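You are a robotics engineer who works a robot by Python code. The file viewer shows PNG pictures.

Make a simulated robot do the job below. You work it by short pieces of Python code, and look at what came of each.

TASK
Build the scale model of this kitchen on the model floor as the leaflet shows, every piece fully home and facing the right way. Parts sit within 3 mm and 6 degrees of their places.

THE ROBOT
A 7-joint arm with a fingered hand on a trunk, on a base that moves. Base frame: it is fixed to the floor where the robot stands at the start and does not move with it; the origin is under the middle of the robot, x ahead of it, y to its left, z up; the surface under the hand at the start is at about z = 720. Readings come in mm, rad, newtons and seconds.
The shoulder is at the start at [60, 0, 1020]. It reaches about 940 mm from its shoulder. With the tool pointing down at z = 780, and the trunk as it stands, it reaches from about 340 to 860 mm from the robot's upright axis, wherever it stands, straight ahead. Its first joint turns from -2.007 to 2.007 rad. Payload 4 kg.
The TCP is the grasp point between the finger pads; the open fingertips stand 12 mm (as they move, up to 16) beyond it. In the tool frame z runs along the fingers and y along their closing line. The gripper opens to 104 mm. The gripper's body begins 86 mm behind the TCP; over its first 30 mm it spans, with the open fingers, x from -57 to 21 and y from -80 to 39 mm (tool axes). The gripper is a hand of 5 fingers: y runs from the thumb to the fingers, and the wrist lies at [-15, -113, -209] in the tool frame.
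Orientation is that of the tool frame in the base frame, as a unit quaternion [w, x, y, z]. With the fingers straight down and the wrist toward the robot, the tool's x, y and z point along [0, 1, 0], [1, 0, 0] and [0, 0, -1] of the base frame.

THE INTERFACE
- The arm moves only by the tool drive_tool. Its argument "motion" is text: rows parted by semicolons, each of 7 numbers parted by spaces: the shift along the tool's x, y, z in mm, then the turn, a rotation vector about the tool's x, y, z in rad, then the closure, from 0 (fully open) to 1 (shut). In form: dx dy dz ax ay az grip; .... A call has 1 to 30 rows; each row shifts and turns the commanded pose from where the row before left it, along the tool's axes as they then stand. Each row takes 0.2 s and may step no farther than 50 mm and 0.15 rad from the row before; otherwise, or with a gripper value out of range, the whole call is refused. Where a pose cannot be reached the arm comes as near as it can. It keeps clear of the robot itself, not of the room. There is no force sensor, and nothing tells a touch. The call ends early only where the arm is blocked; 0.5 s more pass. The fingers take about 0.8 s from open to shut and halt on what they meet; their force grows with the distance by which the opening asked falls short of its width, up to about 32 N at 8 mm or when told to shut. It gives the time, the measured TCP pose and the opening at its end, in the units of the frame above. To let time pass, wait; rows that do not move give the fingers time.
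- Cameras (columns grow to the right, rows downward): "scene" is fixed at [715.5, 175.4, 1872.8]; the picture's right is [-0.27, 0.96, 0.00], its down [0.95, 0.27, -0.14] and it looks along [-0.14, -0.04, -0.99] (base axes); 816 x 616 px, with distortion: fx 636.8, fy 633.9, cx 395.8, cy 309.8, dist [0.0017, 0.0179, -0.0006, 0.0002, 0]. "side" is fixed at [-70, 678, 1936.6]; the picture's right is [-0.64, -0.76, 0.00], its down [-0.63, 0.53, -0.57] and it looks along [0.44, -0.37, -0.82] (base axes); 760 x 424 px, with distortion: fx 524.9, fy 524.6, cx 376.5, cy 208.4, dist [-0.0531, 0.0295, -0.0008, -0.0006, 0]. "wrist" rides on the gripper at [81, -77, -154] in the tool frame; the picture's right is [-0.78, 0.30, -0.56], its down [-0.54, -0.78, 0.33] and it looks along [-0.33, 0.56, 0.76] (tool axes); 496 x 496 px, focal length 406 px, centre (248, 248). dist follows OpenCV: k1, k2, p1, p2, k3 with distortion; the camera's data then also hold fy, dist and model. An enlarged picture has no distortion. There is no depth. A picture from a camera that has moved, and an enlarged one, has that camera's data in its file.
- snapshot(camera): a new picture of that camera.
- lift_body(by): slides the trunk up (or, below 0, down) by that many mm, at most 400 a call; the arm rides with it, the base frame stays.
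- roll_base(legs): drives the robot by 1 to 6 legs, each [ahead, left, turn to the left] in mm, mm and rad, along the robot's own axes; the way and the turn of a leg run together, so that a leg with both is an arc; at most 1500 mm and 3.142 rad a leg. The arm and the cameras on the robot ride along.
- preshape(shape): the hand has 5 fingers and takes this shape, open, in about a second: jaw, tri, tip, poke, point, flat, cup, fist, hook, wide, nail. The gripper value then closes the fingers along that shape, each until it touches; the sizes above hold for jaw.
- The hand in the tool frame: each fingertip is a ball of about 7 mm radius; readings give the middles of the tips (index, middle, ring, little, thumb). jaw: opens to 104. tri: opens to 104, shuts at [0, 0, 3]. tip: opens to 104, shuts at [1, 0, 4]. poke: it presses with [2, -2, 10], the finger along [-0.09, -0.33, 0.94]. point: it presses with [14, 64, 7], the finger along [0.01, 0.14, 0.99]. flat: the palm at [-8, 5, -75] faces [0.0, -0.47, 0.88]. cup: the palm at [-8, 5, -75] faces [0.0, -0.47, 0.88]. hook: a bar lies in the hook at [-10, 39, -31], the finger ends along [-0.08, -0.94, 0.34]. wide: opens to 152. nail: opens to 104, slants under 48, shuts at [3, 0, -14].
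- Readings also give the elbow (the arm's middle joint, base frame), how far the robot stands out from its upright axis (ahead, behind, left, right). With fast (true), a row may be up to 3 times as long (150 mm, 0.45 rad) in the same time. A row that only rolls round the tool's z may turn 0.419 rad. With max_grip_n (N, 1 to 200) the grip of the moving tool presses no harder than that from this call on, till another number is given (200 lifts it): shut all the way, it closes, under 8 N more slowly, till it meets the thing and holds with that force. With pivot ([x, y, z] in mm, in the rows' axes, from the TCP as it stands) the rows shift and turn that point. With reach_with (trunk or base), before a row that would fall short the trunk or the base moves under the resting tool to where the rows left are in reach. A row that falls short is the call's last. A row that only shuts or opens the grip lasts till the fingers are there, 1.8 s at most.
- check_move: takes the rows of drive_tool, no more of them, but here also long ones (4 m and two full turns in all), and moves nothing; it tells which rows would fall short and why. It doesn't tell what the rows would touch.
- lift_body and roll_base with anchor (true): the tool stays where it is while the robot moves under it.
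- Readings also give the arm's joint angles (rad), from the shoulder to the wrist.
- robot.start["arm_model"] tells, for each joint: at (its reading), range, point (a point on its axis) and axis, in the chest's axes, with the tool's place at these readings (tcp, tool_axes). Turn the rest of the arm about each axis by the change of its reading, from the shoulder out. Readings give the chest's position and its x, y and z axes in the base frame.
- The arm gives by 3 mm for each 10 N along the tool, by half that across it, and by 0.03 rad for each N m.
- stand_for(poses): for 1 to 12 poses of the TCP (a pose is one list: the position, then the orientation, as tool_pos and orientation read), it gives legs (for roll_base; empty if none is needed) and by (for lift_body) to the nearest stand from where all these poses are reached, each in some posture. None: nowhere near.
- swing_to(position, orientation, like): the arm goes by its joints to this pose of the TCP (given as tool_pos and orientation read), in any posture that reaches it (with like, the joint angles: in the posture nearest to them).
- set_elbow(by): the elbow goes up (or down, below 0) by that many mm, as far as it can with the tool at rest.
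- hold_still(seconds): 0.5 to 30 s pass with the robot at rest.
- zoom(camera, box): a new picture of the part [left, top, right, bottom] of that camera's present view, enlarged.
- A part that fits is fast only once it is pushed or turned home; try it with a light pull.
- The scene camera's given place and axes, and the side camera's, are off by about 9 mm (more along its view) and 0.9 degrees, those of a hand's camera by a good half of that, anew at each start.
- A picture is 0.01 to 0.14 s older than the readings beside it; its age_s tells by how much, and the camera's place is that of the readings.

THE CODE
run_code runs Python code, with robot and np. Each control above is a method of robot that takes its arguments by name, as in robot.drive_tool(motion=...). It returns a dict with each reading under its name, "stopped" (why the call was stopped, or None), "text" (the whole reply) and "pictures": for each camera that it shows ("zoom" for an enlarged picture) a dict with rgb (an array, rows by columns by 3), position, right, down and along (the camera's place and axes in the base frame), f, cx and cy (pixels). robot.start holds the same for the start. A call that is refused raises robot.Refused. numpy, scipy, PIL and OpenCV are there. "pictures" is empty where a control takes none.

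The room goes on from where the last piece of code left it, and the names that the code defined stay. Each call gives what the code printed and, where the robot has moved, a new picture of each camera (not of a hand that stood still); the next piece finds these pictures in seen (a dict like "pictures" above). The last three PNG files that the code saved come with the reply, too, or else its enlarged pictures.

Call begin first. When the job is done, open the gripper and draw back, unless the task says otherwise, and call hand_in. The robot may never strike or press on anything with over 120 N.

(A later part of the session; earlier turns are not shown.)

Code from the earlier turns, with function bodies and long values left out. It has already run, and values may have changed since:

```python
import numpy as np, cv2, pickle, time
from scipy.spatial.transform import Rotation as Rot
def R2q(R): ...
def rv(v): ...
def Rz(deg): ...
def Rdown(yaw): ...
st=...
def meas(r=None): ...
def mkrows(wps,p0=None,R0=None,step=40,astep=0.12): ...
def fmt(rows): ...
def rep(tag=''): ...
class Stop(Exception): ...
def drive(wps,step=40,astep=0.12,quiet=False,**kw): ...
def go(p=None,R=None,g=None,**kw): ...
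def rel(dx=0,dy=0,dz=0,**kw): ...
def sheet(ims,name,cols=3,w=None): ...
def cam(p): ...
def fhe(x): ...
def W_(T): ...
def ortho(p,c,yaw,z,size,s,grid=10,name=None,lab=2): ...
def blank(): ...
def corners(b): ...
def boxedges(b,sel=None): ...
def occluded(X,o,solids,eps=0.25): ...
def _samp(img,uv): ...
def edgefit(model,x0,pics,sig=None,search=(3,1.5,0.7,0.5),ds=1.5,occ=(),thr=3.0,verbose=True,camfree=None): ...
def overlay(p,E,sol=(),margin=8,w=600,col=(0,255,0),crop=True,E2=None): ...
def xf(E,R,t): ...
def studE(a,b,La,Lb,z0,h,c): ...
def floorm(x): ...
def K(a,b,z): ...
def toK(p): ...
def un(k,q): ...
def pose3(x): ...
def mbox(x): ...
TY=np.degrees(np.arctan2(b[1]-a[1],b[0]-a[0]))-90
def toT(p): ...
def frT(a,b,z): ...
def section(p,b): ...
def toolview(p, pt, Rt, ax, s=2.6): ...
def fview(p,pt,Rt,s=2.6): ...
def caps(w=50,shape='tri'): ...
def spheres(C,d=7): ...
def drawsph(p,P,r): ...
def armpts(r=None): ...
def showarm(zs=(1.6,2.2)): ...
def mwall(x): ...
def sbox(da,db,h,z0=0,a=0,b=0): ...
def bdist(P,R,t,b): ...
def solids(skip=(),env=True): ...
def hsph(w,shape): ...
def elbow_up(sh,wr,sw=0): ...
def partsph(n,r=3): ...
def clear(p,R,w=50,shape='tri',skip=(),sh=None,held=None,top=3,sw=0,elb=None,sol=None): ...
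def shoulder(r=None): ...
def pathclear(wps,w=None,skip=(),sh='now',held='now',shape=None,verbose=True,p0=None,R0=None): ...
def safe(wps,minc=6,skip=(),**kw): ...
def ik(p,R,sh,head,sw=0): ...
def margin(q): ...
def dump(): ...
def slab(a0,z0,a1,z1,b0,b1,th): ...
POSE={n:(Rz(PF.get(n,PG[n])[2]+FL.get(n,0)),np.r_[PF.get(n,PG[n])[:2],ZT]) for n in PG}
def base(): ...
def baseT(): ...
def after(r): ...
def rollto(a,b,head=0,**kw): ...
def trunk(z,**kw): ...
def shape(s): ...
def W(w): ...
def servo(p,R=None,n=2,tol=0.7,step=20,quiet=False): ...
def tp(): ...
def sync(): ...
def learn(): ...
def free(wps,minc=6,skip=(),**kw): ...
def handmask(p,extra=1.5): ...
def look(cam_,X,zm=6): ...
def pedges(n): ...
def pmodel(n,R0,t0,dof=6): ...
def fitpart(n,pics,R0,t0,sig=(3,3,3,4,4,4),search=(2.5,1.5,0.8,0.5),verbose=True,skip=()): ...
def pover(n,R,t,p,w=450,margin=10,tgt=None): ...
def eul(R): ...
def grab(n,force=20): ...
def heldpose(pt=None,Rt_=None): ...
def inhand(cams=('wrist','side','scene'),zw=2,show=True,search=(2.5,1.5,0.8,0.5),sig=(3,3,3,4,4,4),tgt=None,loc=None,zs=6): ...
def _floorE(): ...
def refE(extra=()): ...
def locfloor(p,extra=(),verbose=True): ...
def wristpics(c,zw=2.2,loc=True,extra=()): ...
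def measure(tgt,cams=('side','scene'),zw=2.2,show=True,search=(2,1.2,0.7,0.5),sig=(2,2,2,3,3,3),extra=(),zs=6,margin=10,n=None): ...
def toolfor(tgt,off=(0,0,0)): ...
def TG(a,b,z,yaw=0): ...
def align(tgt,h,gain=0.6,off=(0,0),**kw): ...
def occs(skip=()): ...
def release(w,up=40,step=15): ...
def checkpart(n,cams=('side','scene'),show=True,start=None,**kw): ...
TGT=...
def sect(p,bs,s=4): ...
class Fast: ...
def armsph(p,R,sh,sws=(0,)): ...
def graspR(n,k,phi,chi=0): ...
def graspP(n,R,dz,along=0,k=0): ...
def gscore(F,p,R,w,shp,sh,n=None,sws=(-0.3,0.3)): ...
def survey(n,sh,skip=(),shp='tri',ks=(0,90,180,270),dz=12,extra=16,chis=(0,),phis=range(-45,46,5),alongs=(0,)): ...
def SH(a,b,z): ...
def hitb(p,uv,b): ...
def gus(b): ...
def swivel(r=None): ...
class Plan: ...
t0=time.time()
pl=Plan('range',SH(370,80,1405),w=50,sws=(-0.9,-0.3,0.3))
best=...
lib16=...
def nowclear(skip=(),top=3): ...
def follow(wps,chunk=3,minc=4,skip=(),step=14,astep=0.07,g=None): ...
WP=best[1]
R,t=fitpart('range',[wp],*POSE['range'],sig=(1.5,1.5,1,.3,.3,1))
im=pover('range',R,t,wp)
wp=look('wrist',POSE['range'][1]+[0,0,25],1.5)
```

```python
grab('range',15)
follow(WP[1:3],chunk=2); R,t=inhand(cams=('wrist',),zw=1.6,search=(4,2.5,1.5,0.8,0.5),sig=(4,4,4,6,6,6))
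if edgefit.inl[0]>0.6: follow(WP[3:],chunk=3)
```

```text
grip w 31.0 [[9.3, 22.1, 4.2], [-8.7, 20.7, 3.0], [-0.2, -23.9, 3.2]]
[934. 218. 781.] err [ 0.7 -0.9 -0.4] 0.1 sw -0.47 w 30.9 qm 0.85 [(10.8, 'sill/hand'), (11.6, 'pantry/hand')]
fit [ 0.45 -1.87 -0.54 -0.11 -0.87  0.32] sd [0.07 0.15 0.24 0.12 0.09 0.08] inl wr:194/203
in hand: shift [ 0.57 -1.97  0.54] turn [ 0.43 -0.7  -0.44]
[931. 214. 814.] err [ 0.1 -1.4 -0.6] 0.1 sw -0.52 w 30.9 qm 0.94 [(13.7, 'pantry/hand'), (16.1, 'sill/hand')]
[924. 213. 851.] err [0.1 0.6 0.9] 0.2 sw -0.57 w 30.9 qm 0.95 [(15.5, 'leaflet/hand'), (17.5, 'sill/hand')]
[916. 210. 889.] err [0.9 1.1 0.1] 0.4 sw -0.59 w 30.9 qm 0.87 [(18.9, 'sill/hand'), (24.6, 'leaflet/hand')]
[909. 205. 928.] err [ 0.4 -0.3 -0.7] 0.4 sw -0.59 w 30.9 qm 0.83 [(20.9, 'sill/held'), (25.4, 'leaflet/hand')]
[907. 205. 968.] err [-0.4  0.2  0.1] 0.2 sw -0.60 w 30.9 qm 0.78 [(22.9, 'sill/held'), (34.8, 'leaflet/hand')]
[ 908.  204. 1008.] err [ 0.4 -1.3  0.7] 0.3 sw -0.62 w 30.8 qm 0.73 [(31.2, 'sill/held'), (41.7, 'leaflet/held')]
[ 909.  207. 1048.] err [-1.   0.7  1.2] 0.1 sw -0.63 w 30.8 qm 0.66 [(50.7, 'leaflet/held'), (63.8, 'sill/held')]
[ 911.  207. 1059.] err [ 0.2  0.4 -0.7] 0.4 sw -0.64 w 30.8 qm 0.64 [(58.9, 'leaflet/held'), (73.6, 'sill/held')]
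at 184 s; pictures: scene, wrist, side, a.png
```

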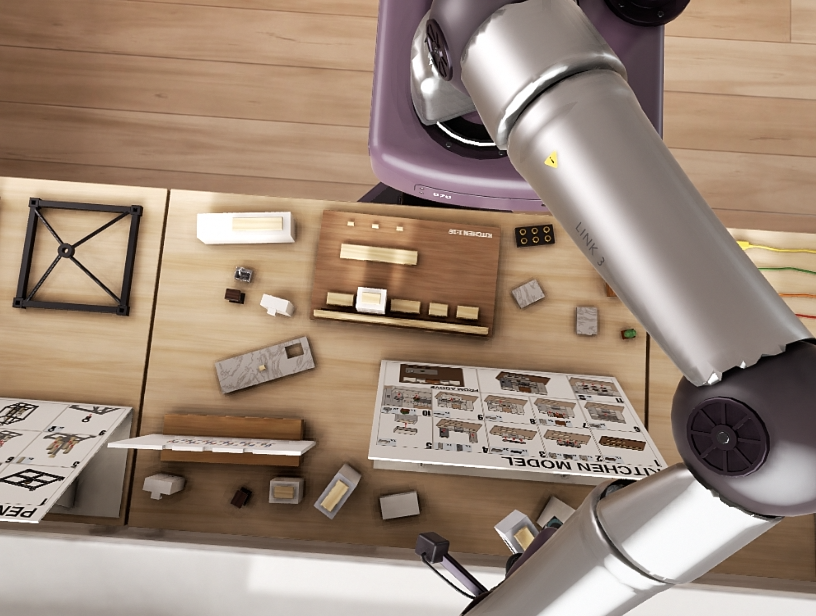

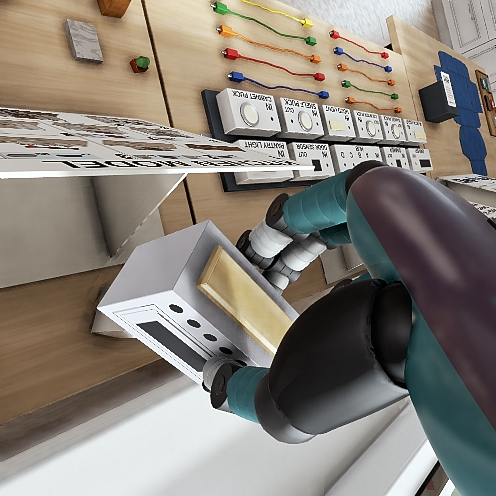

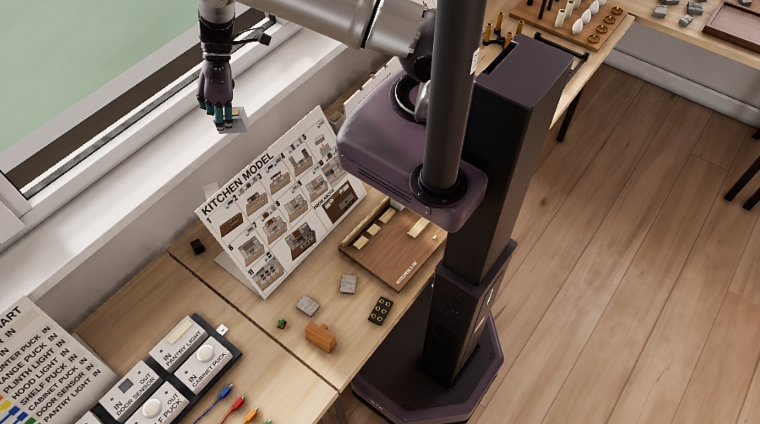

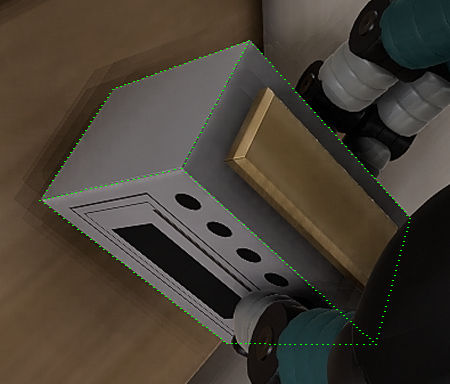

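```python
lib17=r'''
def tofront(R=None,a=100,b=-60,z=1020,zt=1110):
    bp,h=baseT()
    R=R if R is not None else Rdown(TY+60)
    free([(np.r_[st.p[:2],max(zt,st.p[2])],st.R,st.g),(frT(bp[0]+470,bp[1]+80,zt),R,st.g)],minc=20,quiet=True)
    rollto(a,b); trunk(z,anchor=True); print(np.array(st.r['joint angles']))
def toback(a=370,b=80,z=1405,R=None,zt=1110):
    bp,h=baseT(); R=R if R is not None else Rdown(TY+60)
    free([(frT(bp[0]+470,bp[1]+60,max(st.p[2],900)),R,st.g),(frT(bp[0]+470,bp[1]+60,zt),R,st.g)],minc=15,quiet=True)
    trunk(z,anchor=True); rollto(a,b); print(np.array(st.r['joint angles']))
def settle(n,h0=14,h1=9,tol=0.9,atol=1.5,tries=3,**kw):
    tgt=TGT[n]; kw2=dict(kw); kw2['show']=False
    measure(tgt,**kw2)
    for i in range(tries):
        align(tgt,h1,gain=0.6 if i==0 else 0.4); measure(tgt,**(kw))
        if abs(measure.e[:2]).max()<tol and abs(measure.a).max()<atol: break
def lower(n,h=0.5,**kw):
    tgt=TGT[n]; pt,Rt_=measure.tool
    st.p=st.p+0.4*(pt-st.p); st.R=rv(Rot.from_matrix(Rt_@st.R.T).as_rotvec()*0.9)@st.R
    p,R=toolfor(tgt,(0,0,measure.e[2]-2)); drive([(p,R,st.g,4),(toolfor(tgt,(0,0,h))[0],R,st.g,2.5)],quiet=True); measure(tgt,**kw)
'''
open('lib17.py','w').write(lib17); exec(lib17)
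tofront(R=Rdown(TY+50)@rv([0,-0.28,0]))
inhand(cams=('wrist',),zw=1.6,show=False)
tgt=TGT['range']; p,R=toolfor(tgt,(0,0,14)); 
free([(p+[0,0,120],R,1),(p+[0,0,55],R,1)]); measure(tgt,zw=1.7)
```

```text
clear [(64.0, 'leaflet/held'), (74.6, 'frame/hand'), (81.1, 'sill/held'), (150.3, 'room/held')]
base (array([100.35, -63.94]), np.float64(1.1166106709660113)) tcpT [ 572.7    21.73 1110.1 ] yawT 50.5
chest [113.6, -40.4, 1022.3] tcp [ 552.6  143.6 1110.4]
[-0.6  -0.14 -0.48  1.85 -2.86 -0.79  2.15]
fit [-0.33 -0.31  0.33 -0.15 -1.11  0.52] sd [0.17 0.07 0.27 0.09 0.12 0.08] inl wr:178/199
in hand: shift [-0.41 -0.26 -0.23] turn [-0.49 -1.06 -0.4 ]
clear [(17.0, 'cabA/held'), (45.8, 'floor/held'), (87.0, 'table/held'), (136.1, 'leaflet/held')]
 t=198 pos [553.4 133.2 943.9] err [ 0.09  0.49 98.75] aerr [0.43 0.42 8.83] yaw 22.9 w 30.9 q [ 1.58 -0.32  1.71  2.19 -2.83 -0.24  2.86] 
locfloor [-0.55 -0.48  0.29 -0.27  0.65 -0.09] inl 0.72 of 280 sd [0.3  0.29 0.46]
fit [ 0.15 -0.09  0.12 -0.51  0.08  0.12] sd [0.13 0.05 0.21 0.08 0.09 0.09] inl wr:184/200 si:65/157 sc:0/12
range off (a,b,z) [ -1.5   -0.68 168.45] deg [-0.05  0.42  8.97] tool-cmd [ 0.32 -0.56 49.86]
at 198 s; pictures: scene, wrist, side, a.png
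```

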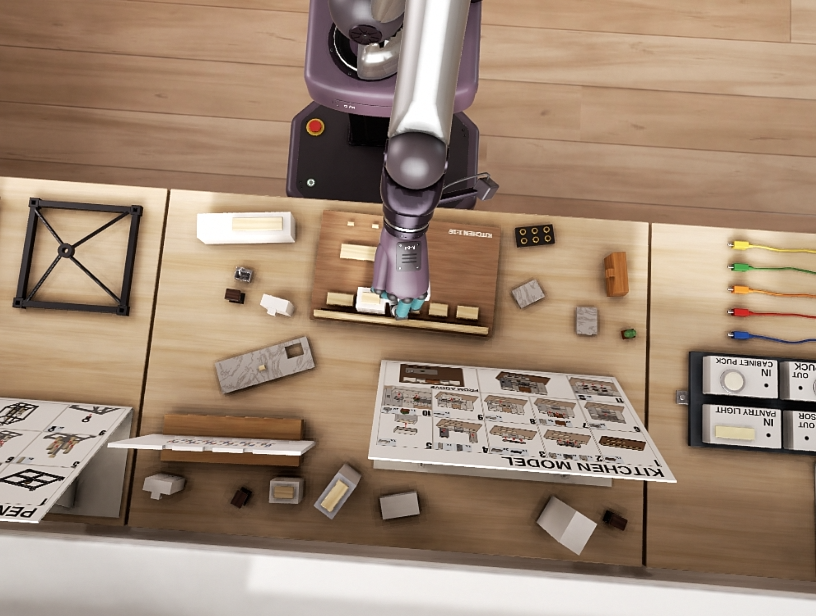

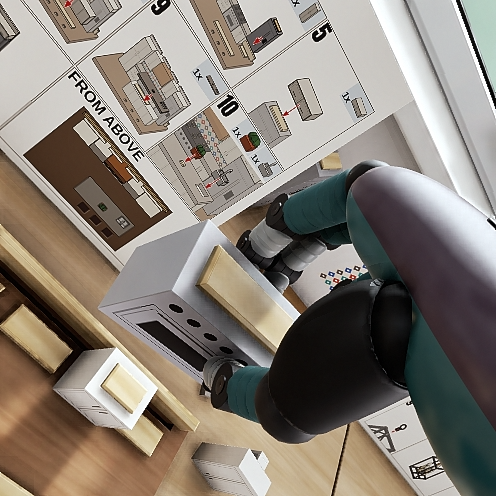

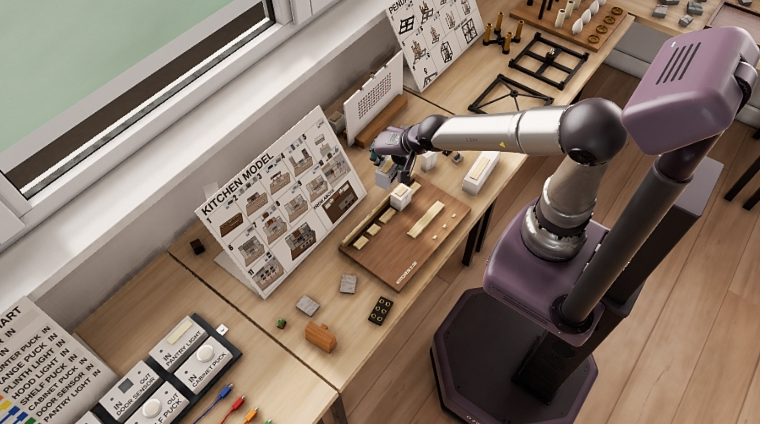

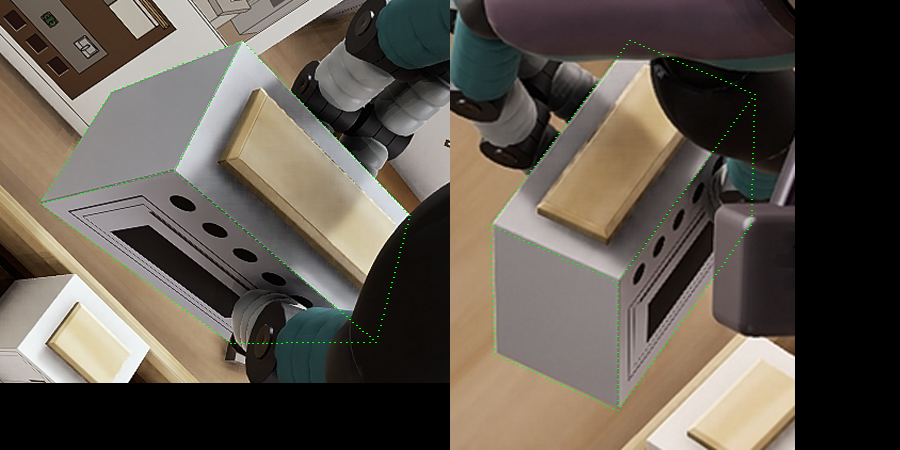

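```python
print(st.r['text'][:600]); sync()
lib18=r'''
def drive(wps,step=40,astep=0.12,quiet=False,tol=6,**kw):
    rows,p,R=mkrows(wps,step=step,astep=astep)
    if len(rows)>30: k=int(np.ceil(len(rows)/np.ceil(len(rows)/30)))
    else: k=30
    for i in range(0,len(rows),k):
        st.r=robot.drive_tool(motion=fmt(rows[i:i+k]),**kw)
        head=st.r['text'].split('time:')[0].strip()
        if st.r['stopped'] or 'short' in head:
            st.g=rows[i:i+k][-1][6]; print(st.r['stopped'],head,np.array(st.r['joint angles'])); sync(); raise Stop(str(st.r['stopped'])+head[:80])
        if head: print(head)
    st.p,st.R,st.g=p,R,rows[-1][6]
    pm,Rm=meas()
    if np.linalg.norm(pm-p)>max(tol,12) or np.linalg.norm(eul(Rm@R.T))>5:
        rep('FAR'); print(st.r['text']); sync(); raise Stop('far')
    if not quiet: rep()
    return st.r
def swing(p,R,like=None):
    kw={} if like is None else dict(like=[float(v) for v in like])
    after(robot.swing_to(position=[float(v) for v in p],orientation=R2q(R),**kw))
    pm,Rm=meas()
    if np.linalg.norm(pm-p)<4: st.p=np.array(p,float); st.R=R; st.n=3
    rep('swing')
'''
open('lib18.py','w').write(lib18); exec(lib18)
for sw in (-0.8,0,0.8):
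    print(sw,ik(p+[0,0,150],R,shoulder(),base()[1],sw),ik(p,R,shoulder(),base()[1],sw))
blank()
```

```text
time: 198.5
tool_pos: [553.4, 133.2, 943.9]
orientation: [0.108, 0.55, 0.827, -0.055]
gripper_width: 30.9
shape: tri
fingertips: [[9.1, 21.2, 4.0], [-9.4, 21.3, 2.8], [-24.6, -5.2, -65.8], [-37.3, -5.5, -71.3], [0.2, -24.2, 2.4]]
joint angles: [1.583, -0.318, 1.714, 2.187, -2.826, -0.236, 2.864]
elbow: [147.8, 78.0, 1355.6]
out of reach, approached as far as the arm can: row 7 (row 7: joint 2, 5 at its end (1 is at the shoulder); short by 9.0 mm and 0.052 rad)
joints allow a turn about the tool's z of: [0.0, -0.175]
trunk travel left (down, up): [-600.0, 390.0]
robot x, y, heading: [111.7, -41
-0.8 [array([-1.6 ,  0.73, -1.61,  2.17,  1.  ,  0.46, -0.65]), array([-1.6 ,  0.73, -1.61,  2.17, -2.14, -0.46,  2.49])] [array([-1.26,  0.95, -1.08,  2.24, -0.86, -0.31,  1.46]), array([-1.26,  0.95, -1.08,  2.24,  2.28,  0.31, -1.68])]
0 [array([-0.34,  0.11,  0.  ,  2.17, -1.03,  0.47,  1.1 ]), array([-0.34,  0.11,  0.  ,  2.17,  2.11, -0.47, -2.04])] [array([-0.34,  0.54,  0.  ,  2.24, -2.1 ,  0.47,  2.27]), array([-0.34,  0.54,  0.  ,  2.24,  1.04, -0.47, -0.87])]
0.8 [array([ 0.91,  0.73,  1.61,  2.17, -1.6 ,  1.16,  1.34]), array([ 0.91,  0.73,  1.61,  2.17,  1.55, -1.16, -1.8 ])] [array([ 0.58,  0.95,  1.08,  2.24, -2.09,  1.11,  1.77]), array([ 0.58,  0.95,  1.08,  2.24,  1.05, -1.11, -1.37])]
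at 198 s; pictures: none, as the robot has not moved
```

```python
s=open('lib18.py').read().replace("head=st.r['text'].split('time:')[0].strip()","head=' | '.join(l for l in st.r['text'].split('\\n') if 'out of reach' in l or 'short' in l or 'block' in l)").replace("or 'short' in head","or head")
open('lib18.py','w').write(s); exec(s)
free([(st.p+[0,0,30],Rdown(35)@rv([0,-0.28,0]),1),(frT(560,20,1120),Rdown(45)@rv([0,-0.28,0]),1)])
Q=ik(frT(560,20,1120),Rdown(30)@rv([0,-0.28,0]),shoulder(),base()[1],0.8); print(Q)
```

```text
clear [(117.7, 'cabA/held'), (149.0, 'floor/held'), (161.6, 'leaflet/held'), (192.9, 'strut/hand')]
 t=200 pos [ 545.1  137.9 1122. ] err [ 2.33 -1.39  2.  ] aerr [ 0.04 -0.27  0.14] yaw 45.1 w 30.9 q [ 0.8  -0.29  0.78  1.86 -2.71 -0.81  2.34] 
[array([ 1.25,  0.61,  2.1 ,  1.85, -1.11,  1.24,  0.61])]
at 200 s; pictures: scene, wrist, side
```

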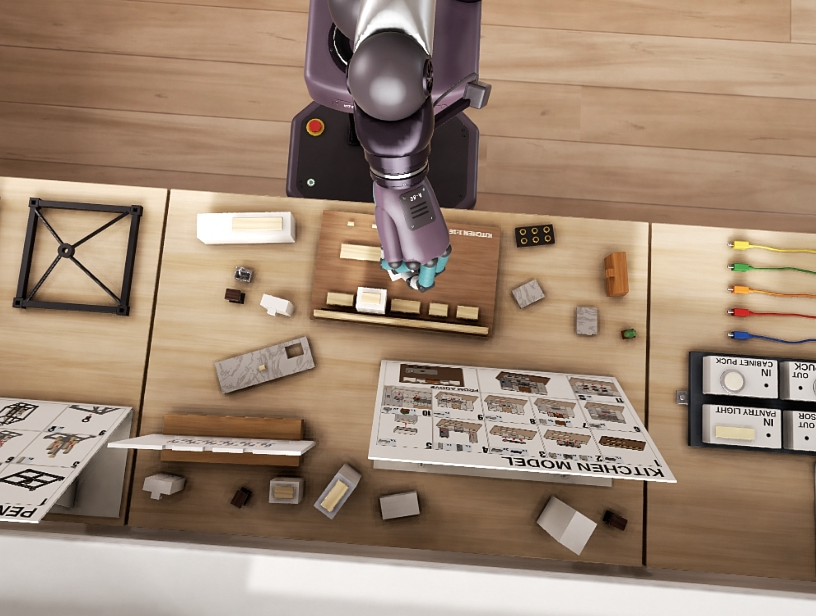

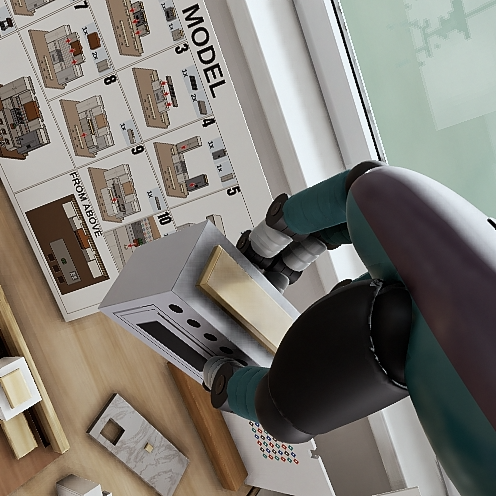

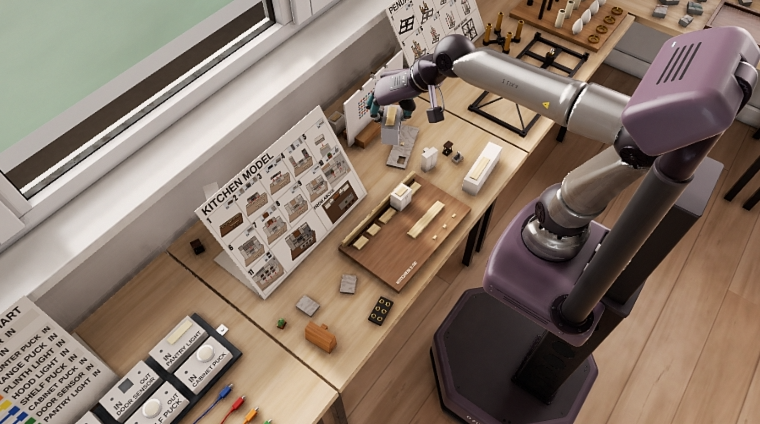

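```python
trunk(1200,anchor=True); print(np.array(st.r['joint angles']),swivel())
Rq=Rdown(45)@rv([0,-0.28,0]); pq=frT(560,20,1120)
Q=ik(pq,Rq,shoulder(),base()[1],-0.8); print(Q); q=[x for x in Q if x[5]<0][0]
swing(pq,Rq,q); print(swivel())
```

```text
chest [113.8, -40.4, 1158.7] tcp [ 543.7  137.7 1119.5]
[ 0.87 -0.08  1.02  2.16 -2.86 -0.33  2.43] -0.07982016544315344
[array([-1.6 ,  0.7 , -1.82,  2.16,  1.33,  0.82, -1.51]), array([-1.6 ,  0.7 , -1.82,  2.16, -1.81, -0.82,  1.63])]
Traceback (most recent call last):
  File "code50", line 5, in <module>
    swing(pq,Rq,q); print(swivel())
    ~~~~~^^^^^^^^^
Refused: it found no way there; nothing moved
at 203 s; pictures: scene, wrist, side
```

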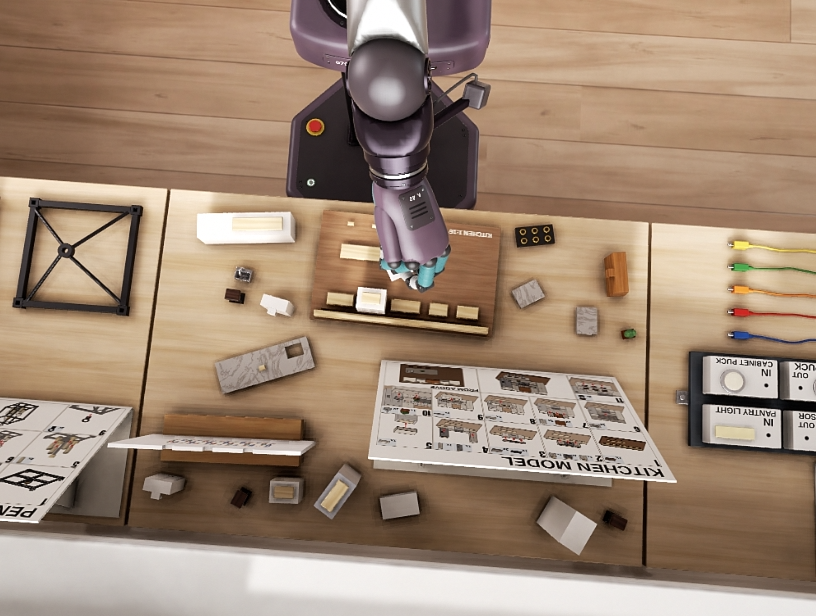

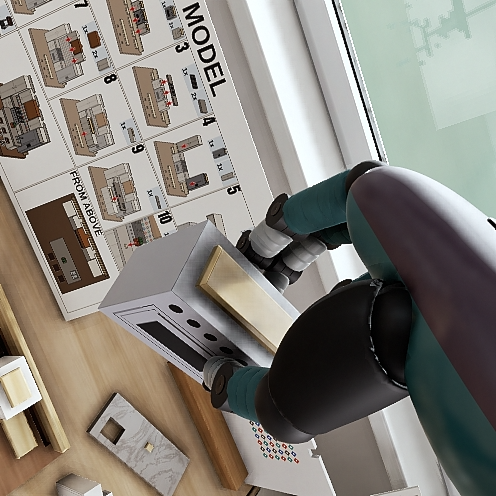

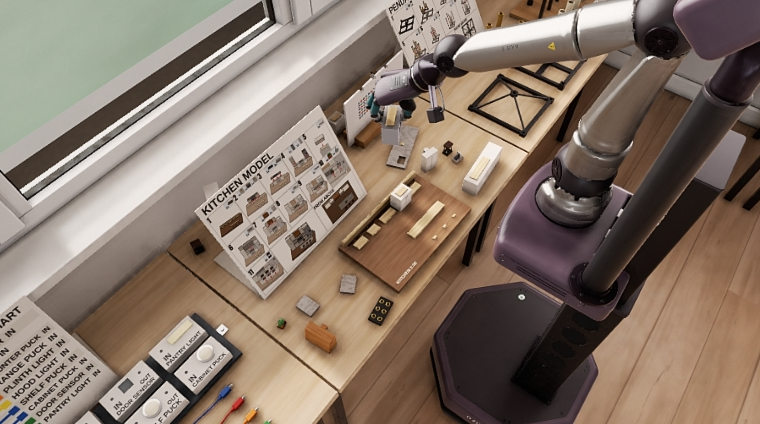

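```python
free([(frT(680,20,1090),Rdown(95)@rv([0,-0.28,0]),1)]); print(swivel())
after(robot.set_elbow(by=-60)); print(np.array(st.r['joint angles']),swivel())
```

```text
clear [(130.7, 'leaflet/held'), (151.7, 'strut/held'), (227.1, 'wall/held'), (275.7, 'cabA/held')]
 t=205 pos [ 661.7  164.8 1090.7] err [ 1.71 -0.15  0.7 ] aerr [ 0.09  0.29 -0.01] yaw 95.0 w 30.9 q [ 0.6   0.57  0.73  1.62 -2.79 -0.75  1.38] 
0.3856427591481817
[-0.73  0.84 -1.24  1.63 -1.62 -1.46  0.82] -0.831867921160964
at 208 s; pictures: scene, wrist, side
```

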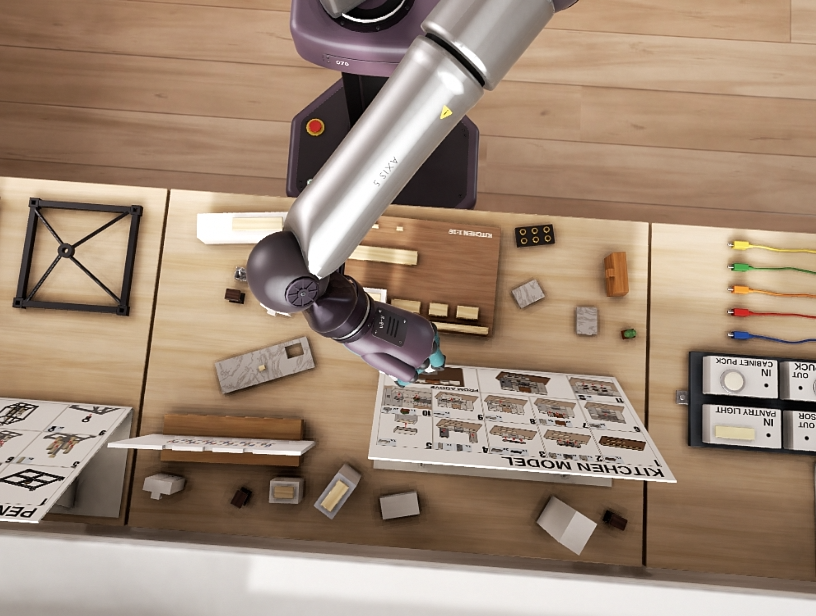

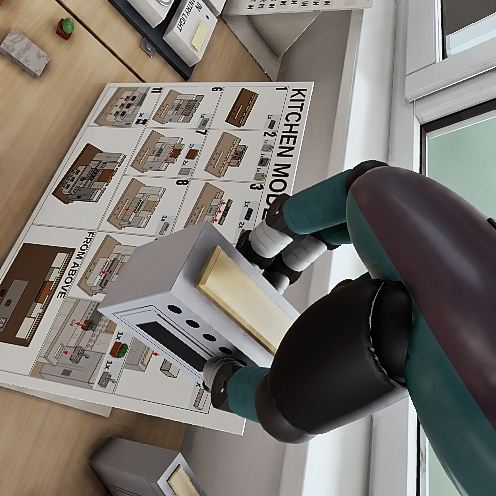

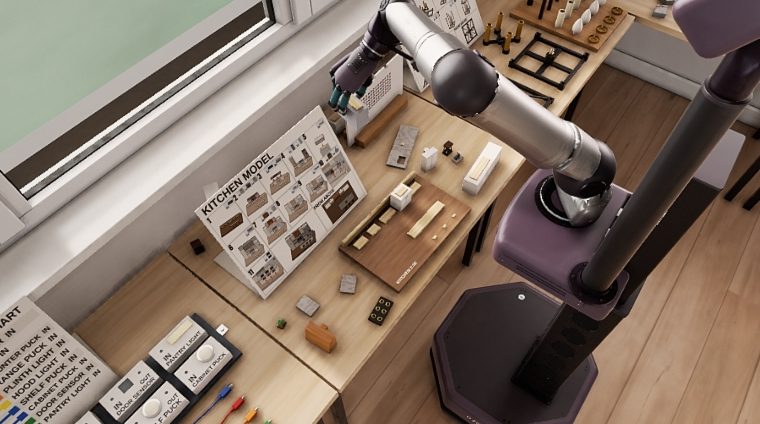

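```python
p,R=toolfor(tgt,(0,0,14)); 
free([(p+[0,0,150],Rdown(60)@rv([0,-0.28,0]),1)]); trunk(1050,anchor=True)
free([(p+[0,0,100],R,1),(p+[0,0,55],R,1)]); measure(tgt,zw=1.7)
```

```text
clear [(109.6, 'cabA/held'), (130.3, 'leaflet/held'), (140.1, 'floor/held'), (142.1, 'strut/held')]
 t=210 pos [554.2 134.2 940.3] err [1.08 1.49 0.36] aerr [ 0.45  0.08 -0.38] yaw 59.6 w 30.9 q [-1.02  0.96 -1.16  2.26 -1.02 -1.02  0.73] 
chest [114.9, -39.0, 1052.5] tcp [553.6 133.3 941.9]
clear [(17.0, 'cabA/held'), (45.8, 'floor/held'), (87.0, 'table/held'), (136.4, 'leaflet/held')]
 t=215 pos [553.6 132.2 842.1] err [ 0.48 -0.51 -2.84] aerr [-0.24 -0.12  0.11] yaw 14.1 w 30.8 q [-1.38  1.06 -1.28  2.25 -1.15 -0.46  1.8 ] 
locfloor [ 0.53 -0.22 -0.24  0.27  0.4  -0.7 ] inl 0.88 of 224 sd [0.17 0.17 0.29]
fit [ 0.32 -0.38 -1.14 -0.63  0.05  0.86] sd [0.14 0.08 0.24 0.09 0.09 0.08] inl wr:192/201 si:25/87 sc:1/30
range off (a,b,z) [ 0.81 -1.86 65.25] deg [-0.91 -0.03  0.91] tool-cmd [ 0.33 -0.65 -1.13]
at 215 s; pictures: scene, wrist, side, a.png
```

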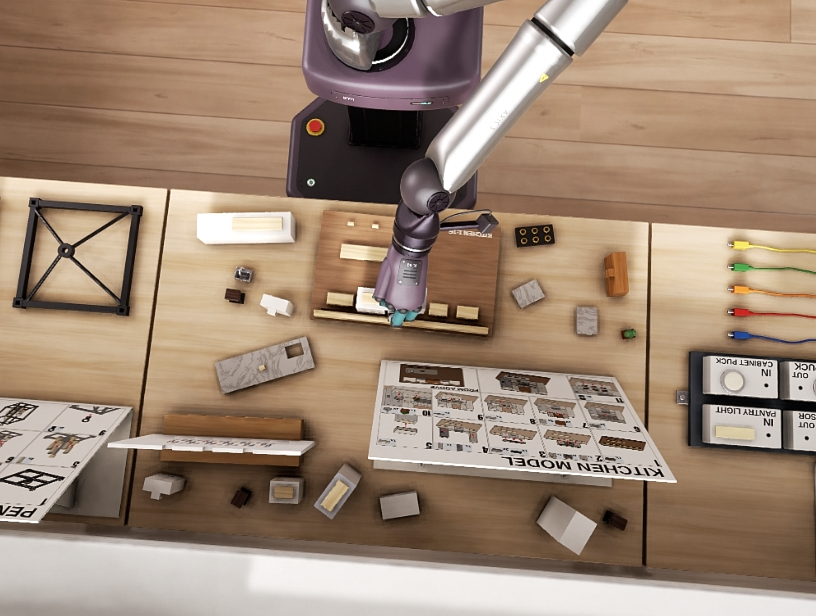

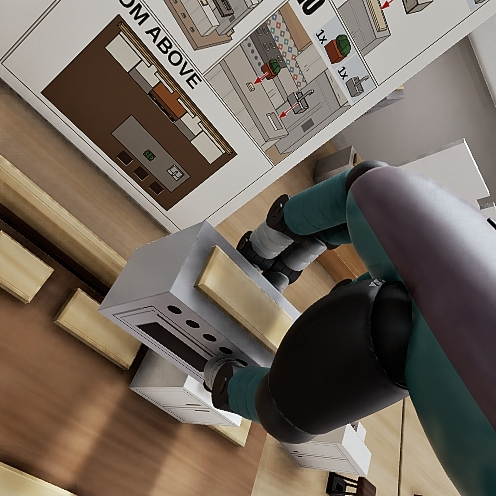

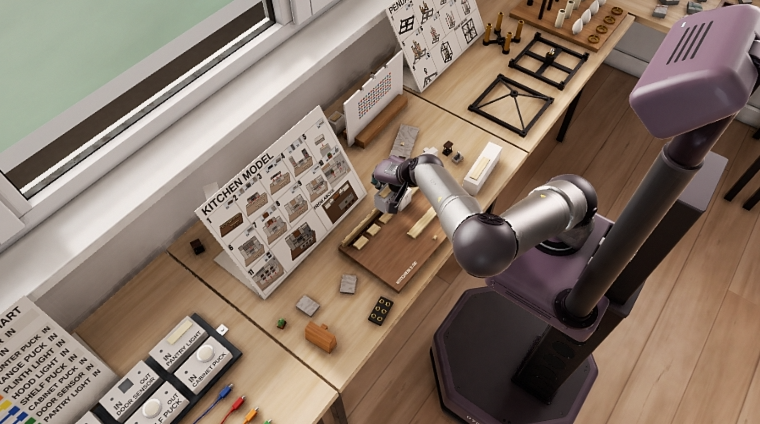

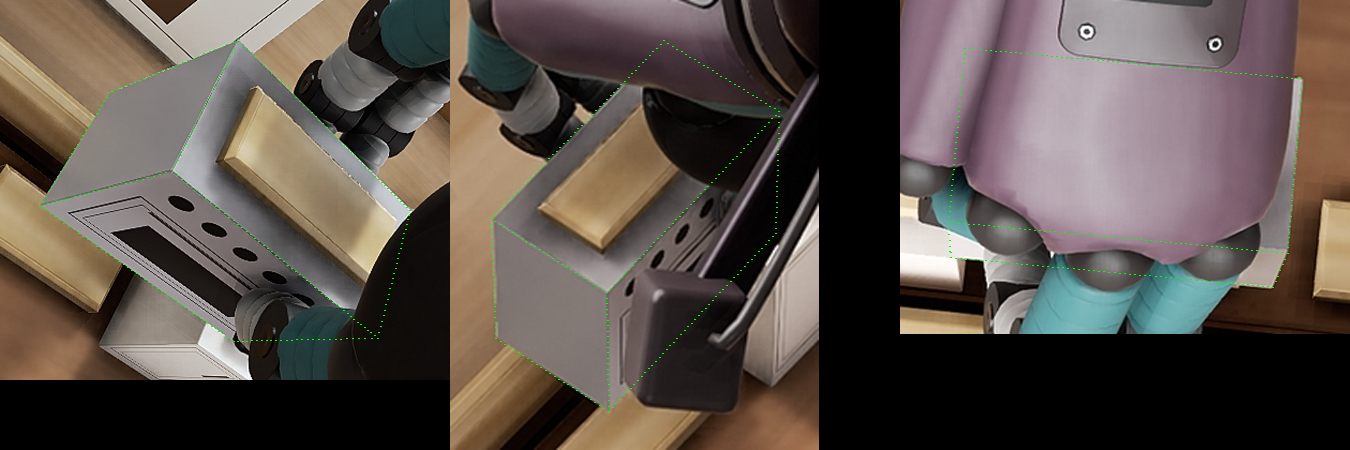

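```python
p,R=toolfor(tgt,(0,0,0)); print(clear(p,R,50,'tri',skip=('range',)))
align(tgt,56,off=(0,3)); go(toolfor(tgt,(0,3,13))[0],step=12,quiet=True)
settle('range',zw=1.7,show=False)
if abs(measure.e[:2]).max()<1.3: lower('range',zw=1.7)
```

```text
[(3.2, 'floor/hand'), (14.3, 'cabA/hand'), (45.2, 'table/hand')]
w 30.8 [[7.8, 21.2, 4.1], [-9.4, 21.3, 2.8], [-1.3, -23.5, 3.2]]
locfloor [ 0.27 -0.19 -0.35  0.49 -0.   -0.55] inl 0.83 of 102 sd [0.13 0.11 0.27]
fit [ 0.08  0.09 -0.21 -0.23  0.04 -0.22] sd [0.13 0.08 0.23 0.1  0.09 0.09] inl wr:167/201 si:43/89 sc:3/25
range off (a,b,z) [-0.2   3.25 13.03] deg [-0.25  0.18 -0.19] tool-cmd [-0.19  0.3   0.24]
w 30.8 [[7.8, 21.2, 4.1], [-9.4, 21.3, 2.8], [-0.2, -23.7, 2.4]]
locfloor [-0.65  1.14  0.21  0.77  0.15 -0.6 ] inl 0.82 of 100 sd [0.13 0.1  0.27]
fit [-0.15  0.12  0.27 -0.05 -0.05 -0.1 ] sd [0.11 0.07 0.2  0.08 0.08 0.08] inl wr:182/201 si:69/92 sc:4/41
range off (a,b,z) [ 0.02  1.91 10.55] deg [ 0.19 -0.19 -0.28] tool-cmd [-0.02  1.62  1.23]
w 30.8 [[9.1, 20.9, 3.1], [-9.4, 21.3, 2.8], [-0.2, -23.7, 2.4]]
locfloor [ 0.35  0.47  0.36  0.65  0.07 -0.17] inl 0.83 of 103 sd [0.13 0.11 0.27]
fit [ 0.01  0.31 -0.04  0.15 -0.13 -0.4 ] sd [0.1  0.06 0.18 0.08 0.08 0.08] inl wr:179/203 si:76/96 sc:8/43
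range off (a,b,z) [0.75 1.89 9.64] deg [ 0.31 -0.33 -0.2 ] tool-cmd [0.53 1.41 0.65]
w 30.8 [[9.1, 20.9, 3.1], [-9.4, 21.3, 2.8], [-0.2, -23.7, 2.4]]
locfloor [ 0.33 -0.78  0.05  0.54  0.03 -0.41] inl 0.81 of 101 sd [0.13 0.1  0.27]
fit [ 0.13 -0.04 -0.23 -0.01  0.06  0.05] sd [0.11 0.07 0.21 0.09 0.08 0.08] inl wr:181/202 si:50/90 sc:3/46
range off (a,b,z) [0.34 0.39 8.27] deg [ 0.11  0.25 -0.19] tool-cmd [ 0.33  0.38 -0.52]
locfloor [-0.09 -0.24 -0.79  0.51  0.05 -0.34] inl 0.78 of 93 sd [0.14 0.09 0.29]
fit [-0.14 -0.02  0.33  0.44  0.01  0.24] sd [0.12 0.07 0.2  0.09 0.08 0.08] inl wr:187/202 si:81/99 sc:4/41
range off (a,b,z) [-0.05 -0.31  0.88] deg [ 0.19 -0.11  0.53] tool-cmd [ 0.09 -0.34  0.1 ]
at 220 s; pictures: scene, wrist, side, a.png
```

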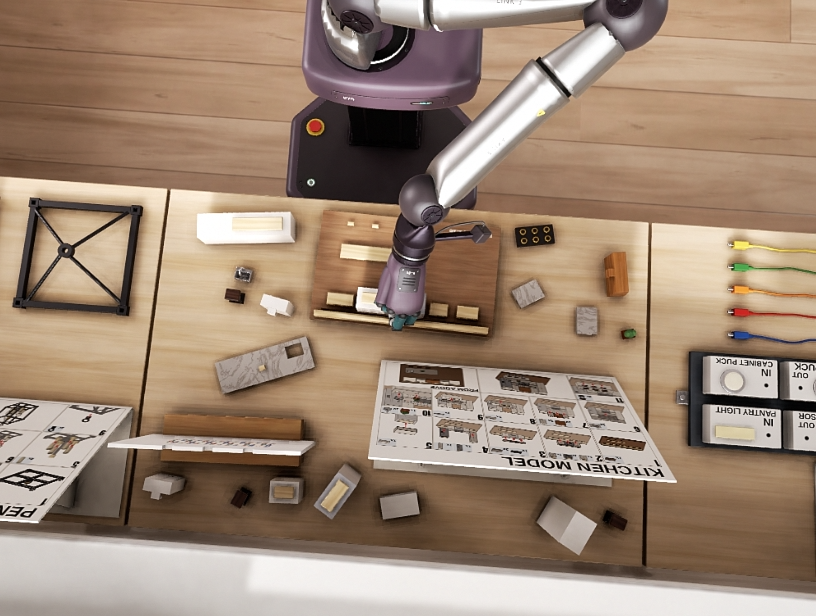

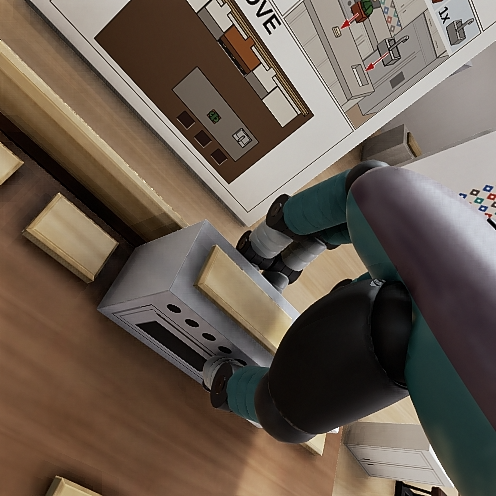

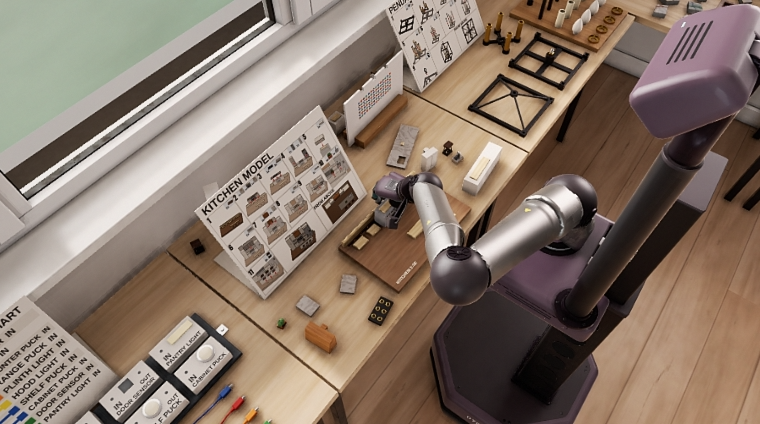

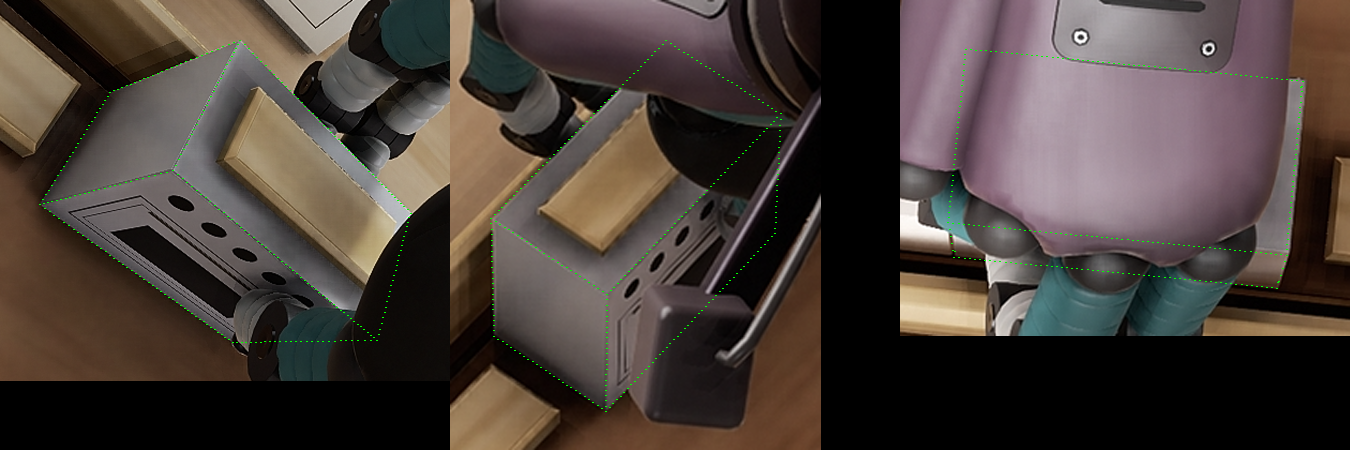

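```python
rel(dz=-3.5,step=2,quiet=True); rel(dz=2,quiet=True); release(52,0); free([(st.p+[0,0,60],st.R,st.g)],minc=1,step=15); POSE['range']=TGT['range']
free([([580,-40,950],Rdown(60),st.g)]); checkpart('range')
for skip in ((),('fridge',)):
    for k,w,x0 in ((270,62,[0,-5,0,0,12]),(270,62,[0,-10,-10,0,12]),(180,50,[0,-10,10,0,12]),(180,50,[0,-30,10,0,12]),(90,62,[0,15,0,0,12])):
        pl=Plan('cabB',SH(370,-60,1405),w=w,sws=(-0.9,-0.3,0.3),skip=skip); print(skip,k,end=' ')
        pl.grasp(k,x0,[(-5,5),(-40,40),(-12,12),(-6,6),(10,18)])
```

```text
clear [(6.9, 'range/hand'), (9.9, 'floor/hand'), (15.0, 'cabA/hand')]
 t=225 pos [551.9 133.5 836.2] err [-0.8   1.07  0.06] aerr [-0.2  -0.08  0.41] yaw 14.2 w 52.7 q [-1.38  1.08 -1.26  2.25 -1.1  -0.48  1.78] 
clear [(40.4, 'range/hand'), (42.9, 'cabA/hand'), (66.5, 'floor/hand'), (135.2, 'up1/hand')]
 t=227 pos [578.9 -39.8 949.1] err [-1.1  0.2 -0.9] aerr [-0.17 -0.19  0.09] yaw 60.1 w 52.7 q [-0.45  0.82 -1.38  1.93 -1.71 -1.55  0.94] 
fit [0.02 0.05 0.3  0.11 0.23 0.54] sd [0.03 0.05 0.09 0.11 0.07 0.07] inl si:251/294 sc:160/249
range off [-0.07  0.12  0.3 ] deg [0.15 0.2  0.54]
range T [568.28  23.25 738.39] yaw 10.9 tilt 0.3
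() 270 grasp [ 5.   -6.51  1.61  6.   10.  ] clear [('fridge', 6.7), ('wall', 8.6), ('sill', 16.9)]
() 270 grasp [ 5.   -6.51  1.6   6.   10.  ] clear [('fridge', 6.7), ('wall', 8.6), ('sill', 16.9)]
() 180 grasp [ -5.   -10.04  12.    -6.    10.  ] clear [('wall', 6.6), ('rack', 14.9), ('own', 16.8)]
() 180 grasp [ -5.   -10.04  12.    -6.    10.  ] clear [('wall', 6.6), ('rack', 14.9), ('own', 16.8)]
() 90 grasp [-5.   17.52  5.21  5.63 10.  ] clear [('wall', -8.6), ('sill', -7.8), ('leaflet', -6.2)]
('fridge',) 270 grasp [-0.55 -5.21  9.79  6.   10.  ] clear [('own', 17.4), ('wall', 19.1), ('sill', 21.4)]
('fridge',) 270 grasp [-0.55 -5.27  9.9   6.   10.  ] clear [('own', 17.3), ('wall', 19.1), ('sill', 21.6)]
('fridge',) 180 grasp [ -5.   -10.04  12.    -6.    10.  ] clear [('wall', 6.6), ('rack', 14.9), ('own', 16.8)]
('fridge',) 180 grasp [ -5.  -22.5  12.    6.   10. ] clear [('wall', 8.0), ('leaflet', 11.7), ('rack', 14.6)]
('fridge',) 90 grasp [ 1.73 14.79  2.89  4.12 10.  ] clear [('wall', -9.2), ('sill', -8.5), ('leaflet', -6.3)]
at 227 s; pictures: scene, wrist, side, a.png
```

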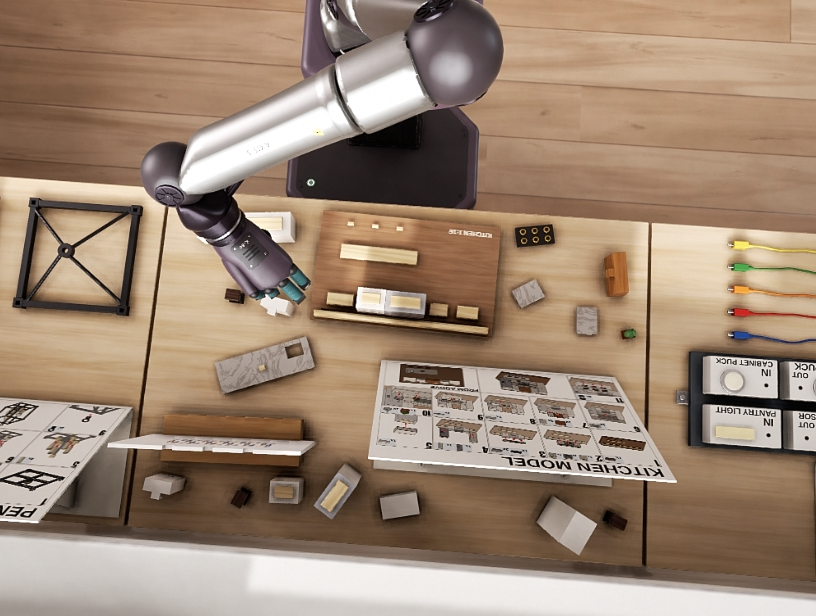

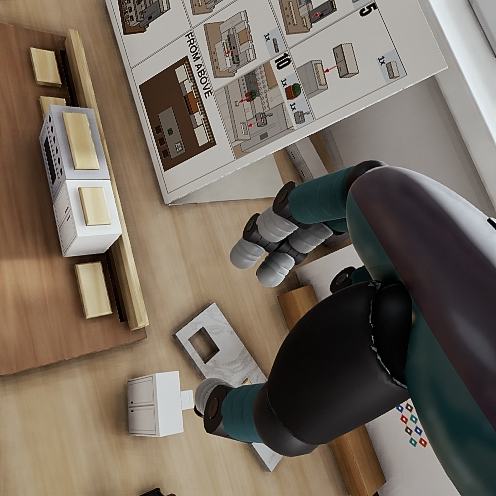

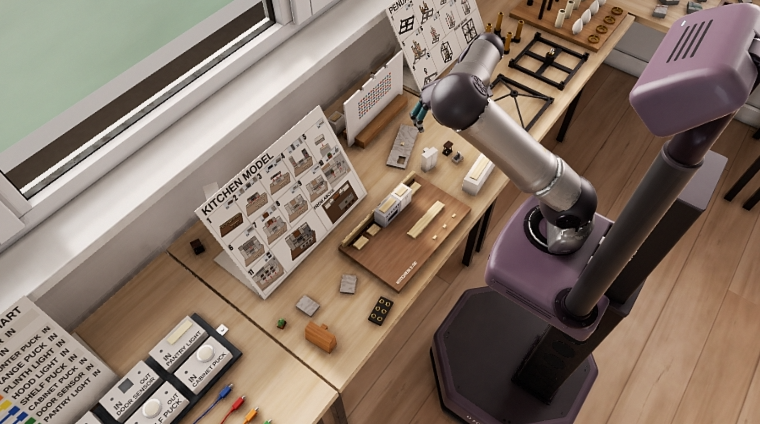

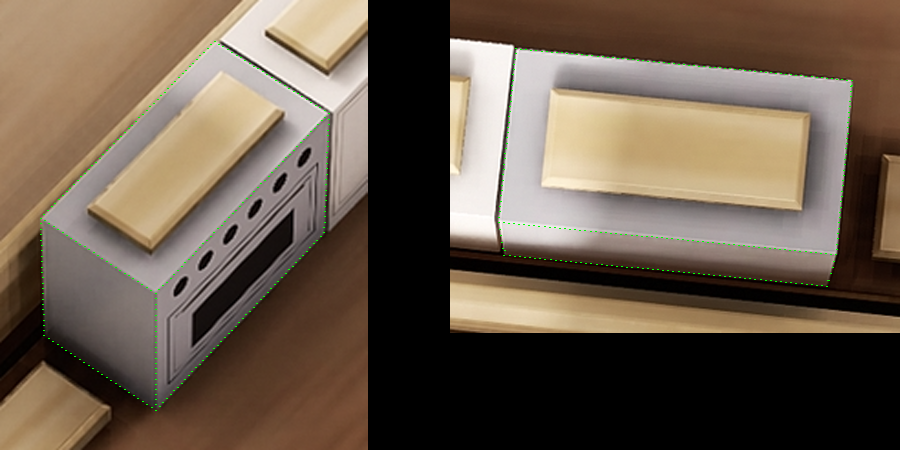

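```python
lib19=r'''
def toback(a=370,b=80,z=1405,R=None,g=None):
    bp,h=baseT(); R=R if R is not None else Rdown(TY+70); g=st.g if g is None else g
    free([(np.r_[st.p[:2],max(930,st.p[2])],st.R,st.g),(frT(bp[0]+490,bp[1]+30,930),R,g)],minc=5,quiet=True)
    trunk(z-185,anchor=True); trunk(z); rollto(a,b); print(np.array(st.r['joint angles']),swivel())
def tofront(R=None,a=80,b=-60,z=1030,zt=1115,drop=170):
    bp,h=baseT(); R=R if R is not None else Rdown(TY+70)
    free([(np.r_[st.p[:2],max(zt,st.p[2])],st.R,st.g),(frT(bp[0]+480,bp[1]+60,zt),R,st.g)],minc=20,quiet=True)
    rollto(a,b); trunk(st.r['chest position'][2]-drop); trunk(z,anchor=True); print(np.array(st.r['joint angles']),swivel())
def putdown(n,t,yaw,h=0.0,w=56,force=True,zw=1.7):
    tgt=(Rz(yaw),np.array(t,float)); p,R=toolfor(tgt,(0,0,8)); free([(p,R,st.g)],minc=2,step=15,quiet=True)
    inhand(cams=('wrist',),zw=zw,show=False); p,R=toolfor(tgt,(0,0,6)); go(p,R,quiet=True)
    go(toolfor(tgt,(0,0,-1.5+h))[0],step=3,quiet=True); R_,t_=heldpose(); POSE[n]=(Rz(np.degrees(np.arctan2(R_[1,0],R_[0,0]))),np.r_[t_[:2],t[2]])
    release(w,0)
'''
open('lib19.py','w').write(lib19); exec(lib19)
toback(350,-70,g=W(54))
pl=Plan('fridge',shoulder(),w=54,sws=(-0.9,-0.3,0.3))
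pl.grasp(0,[0,-8,0,0,15],[(-1,1),(-12,12),(-1,1),(-3,3),(14,16)])
WP=pl.path([(pl.gp+[0,0,150],pl.gR)],N=10,it=60); pl.show(2)
```

```text
clear [(126.0, 'range/hand'), (126.2, 'cabA/hand'), (134.3, 'leaflet/hand'), (152.0, 'up1/hand')]
chest [115.2, -39.7, 1219.2] tcp [583.7  92.6 930.5]
chest [116.2, -38.0, 1405.3] tcp [ 582.6   94.6 1115.3]
base (array([353.41, -66.72]), np.float64(0.19987819875669466)) tcpT [ 840.87  -46.7  1114.9 ] yawT 68.9
[-0.52  1.18 -0.98  1.86 -1.39 -1.42  0.63] -0.8972147416653404
grasp [ -0.06 -12.     1.     0.86  16.  ] clear [('wall', 20.4), ('own', 20.5), ('sill', 23.7)]
0 [890. -64. 842.] yawT 57 z [ 0.17 -0.13 -0.98] [('wall', 20.4), ('own', 20.5), ('sill', 23.7)]
2 [884. -59. 872.] yawT 57 z [ 0.17 -0.16 -0.97] [('own', 24.2), ('sill', 25.4), ('wall', 27.7)]
4 [882. -60. 902.] yawT 57 z [ 0.19 -0.14 -0.97] [('sill', 28.4), ('wall', 31.3), ('leaflet', 31.5)]
6 [884. -63. 932.] yawT 58 z [ 0.19 -0.12 -0.97] [('sill', 31.6), ('leaflet', 43.5), ('wall', 43.6)]
8 [888. -65. 962.] yawT 58 z [ 0.18 -0.12 -0.98] [('Hsill', 40.0), ('sill', 40.2), ('Hleaflet', 57.2)]
10 [892. -64. 992.] yawT 57 z [ 0.16 -0.13 -0.98] [('Hsill', 36.0), ('sill', 49.7), ('Hleaflet', 60.2)]
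at 238 s; pictures: scene, wrist, side
```

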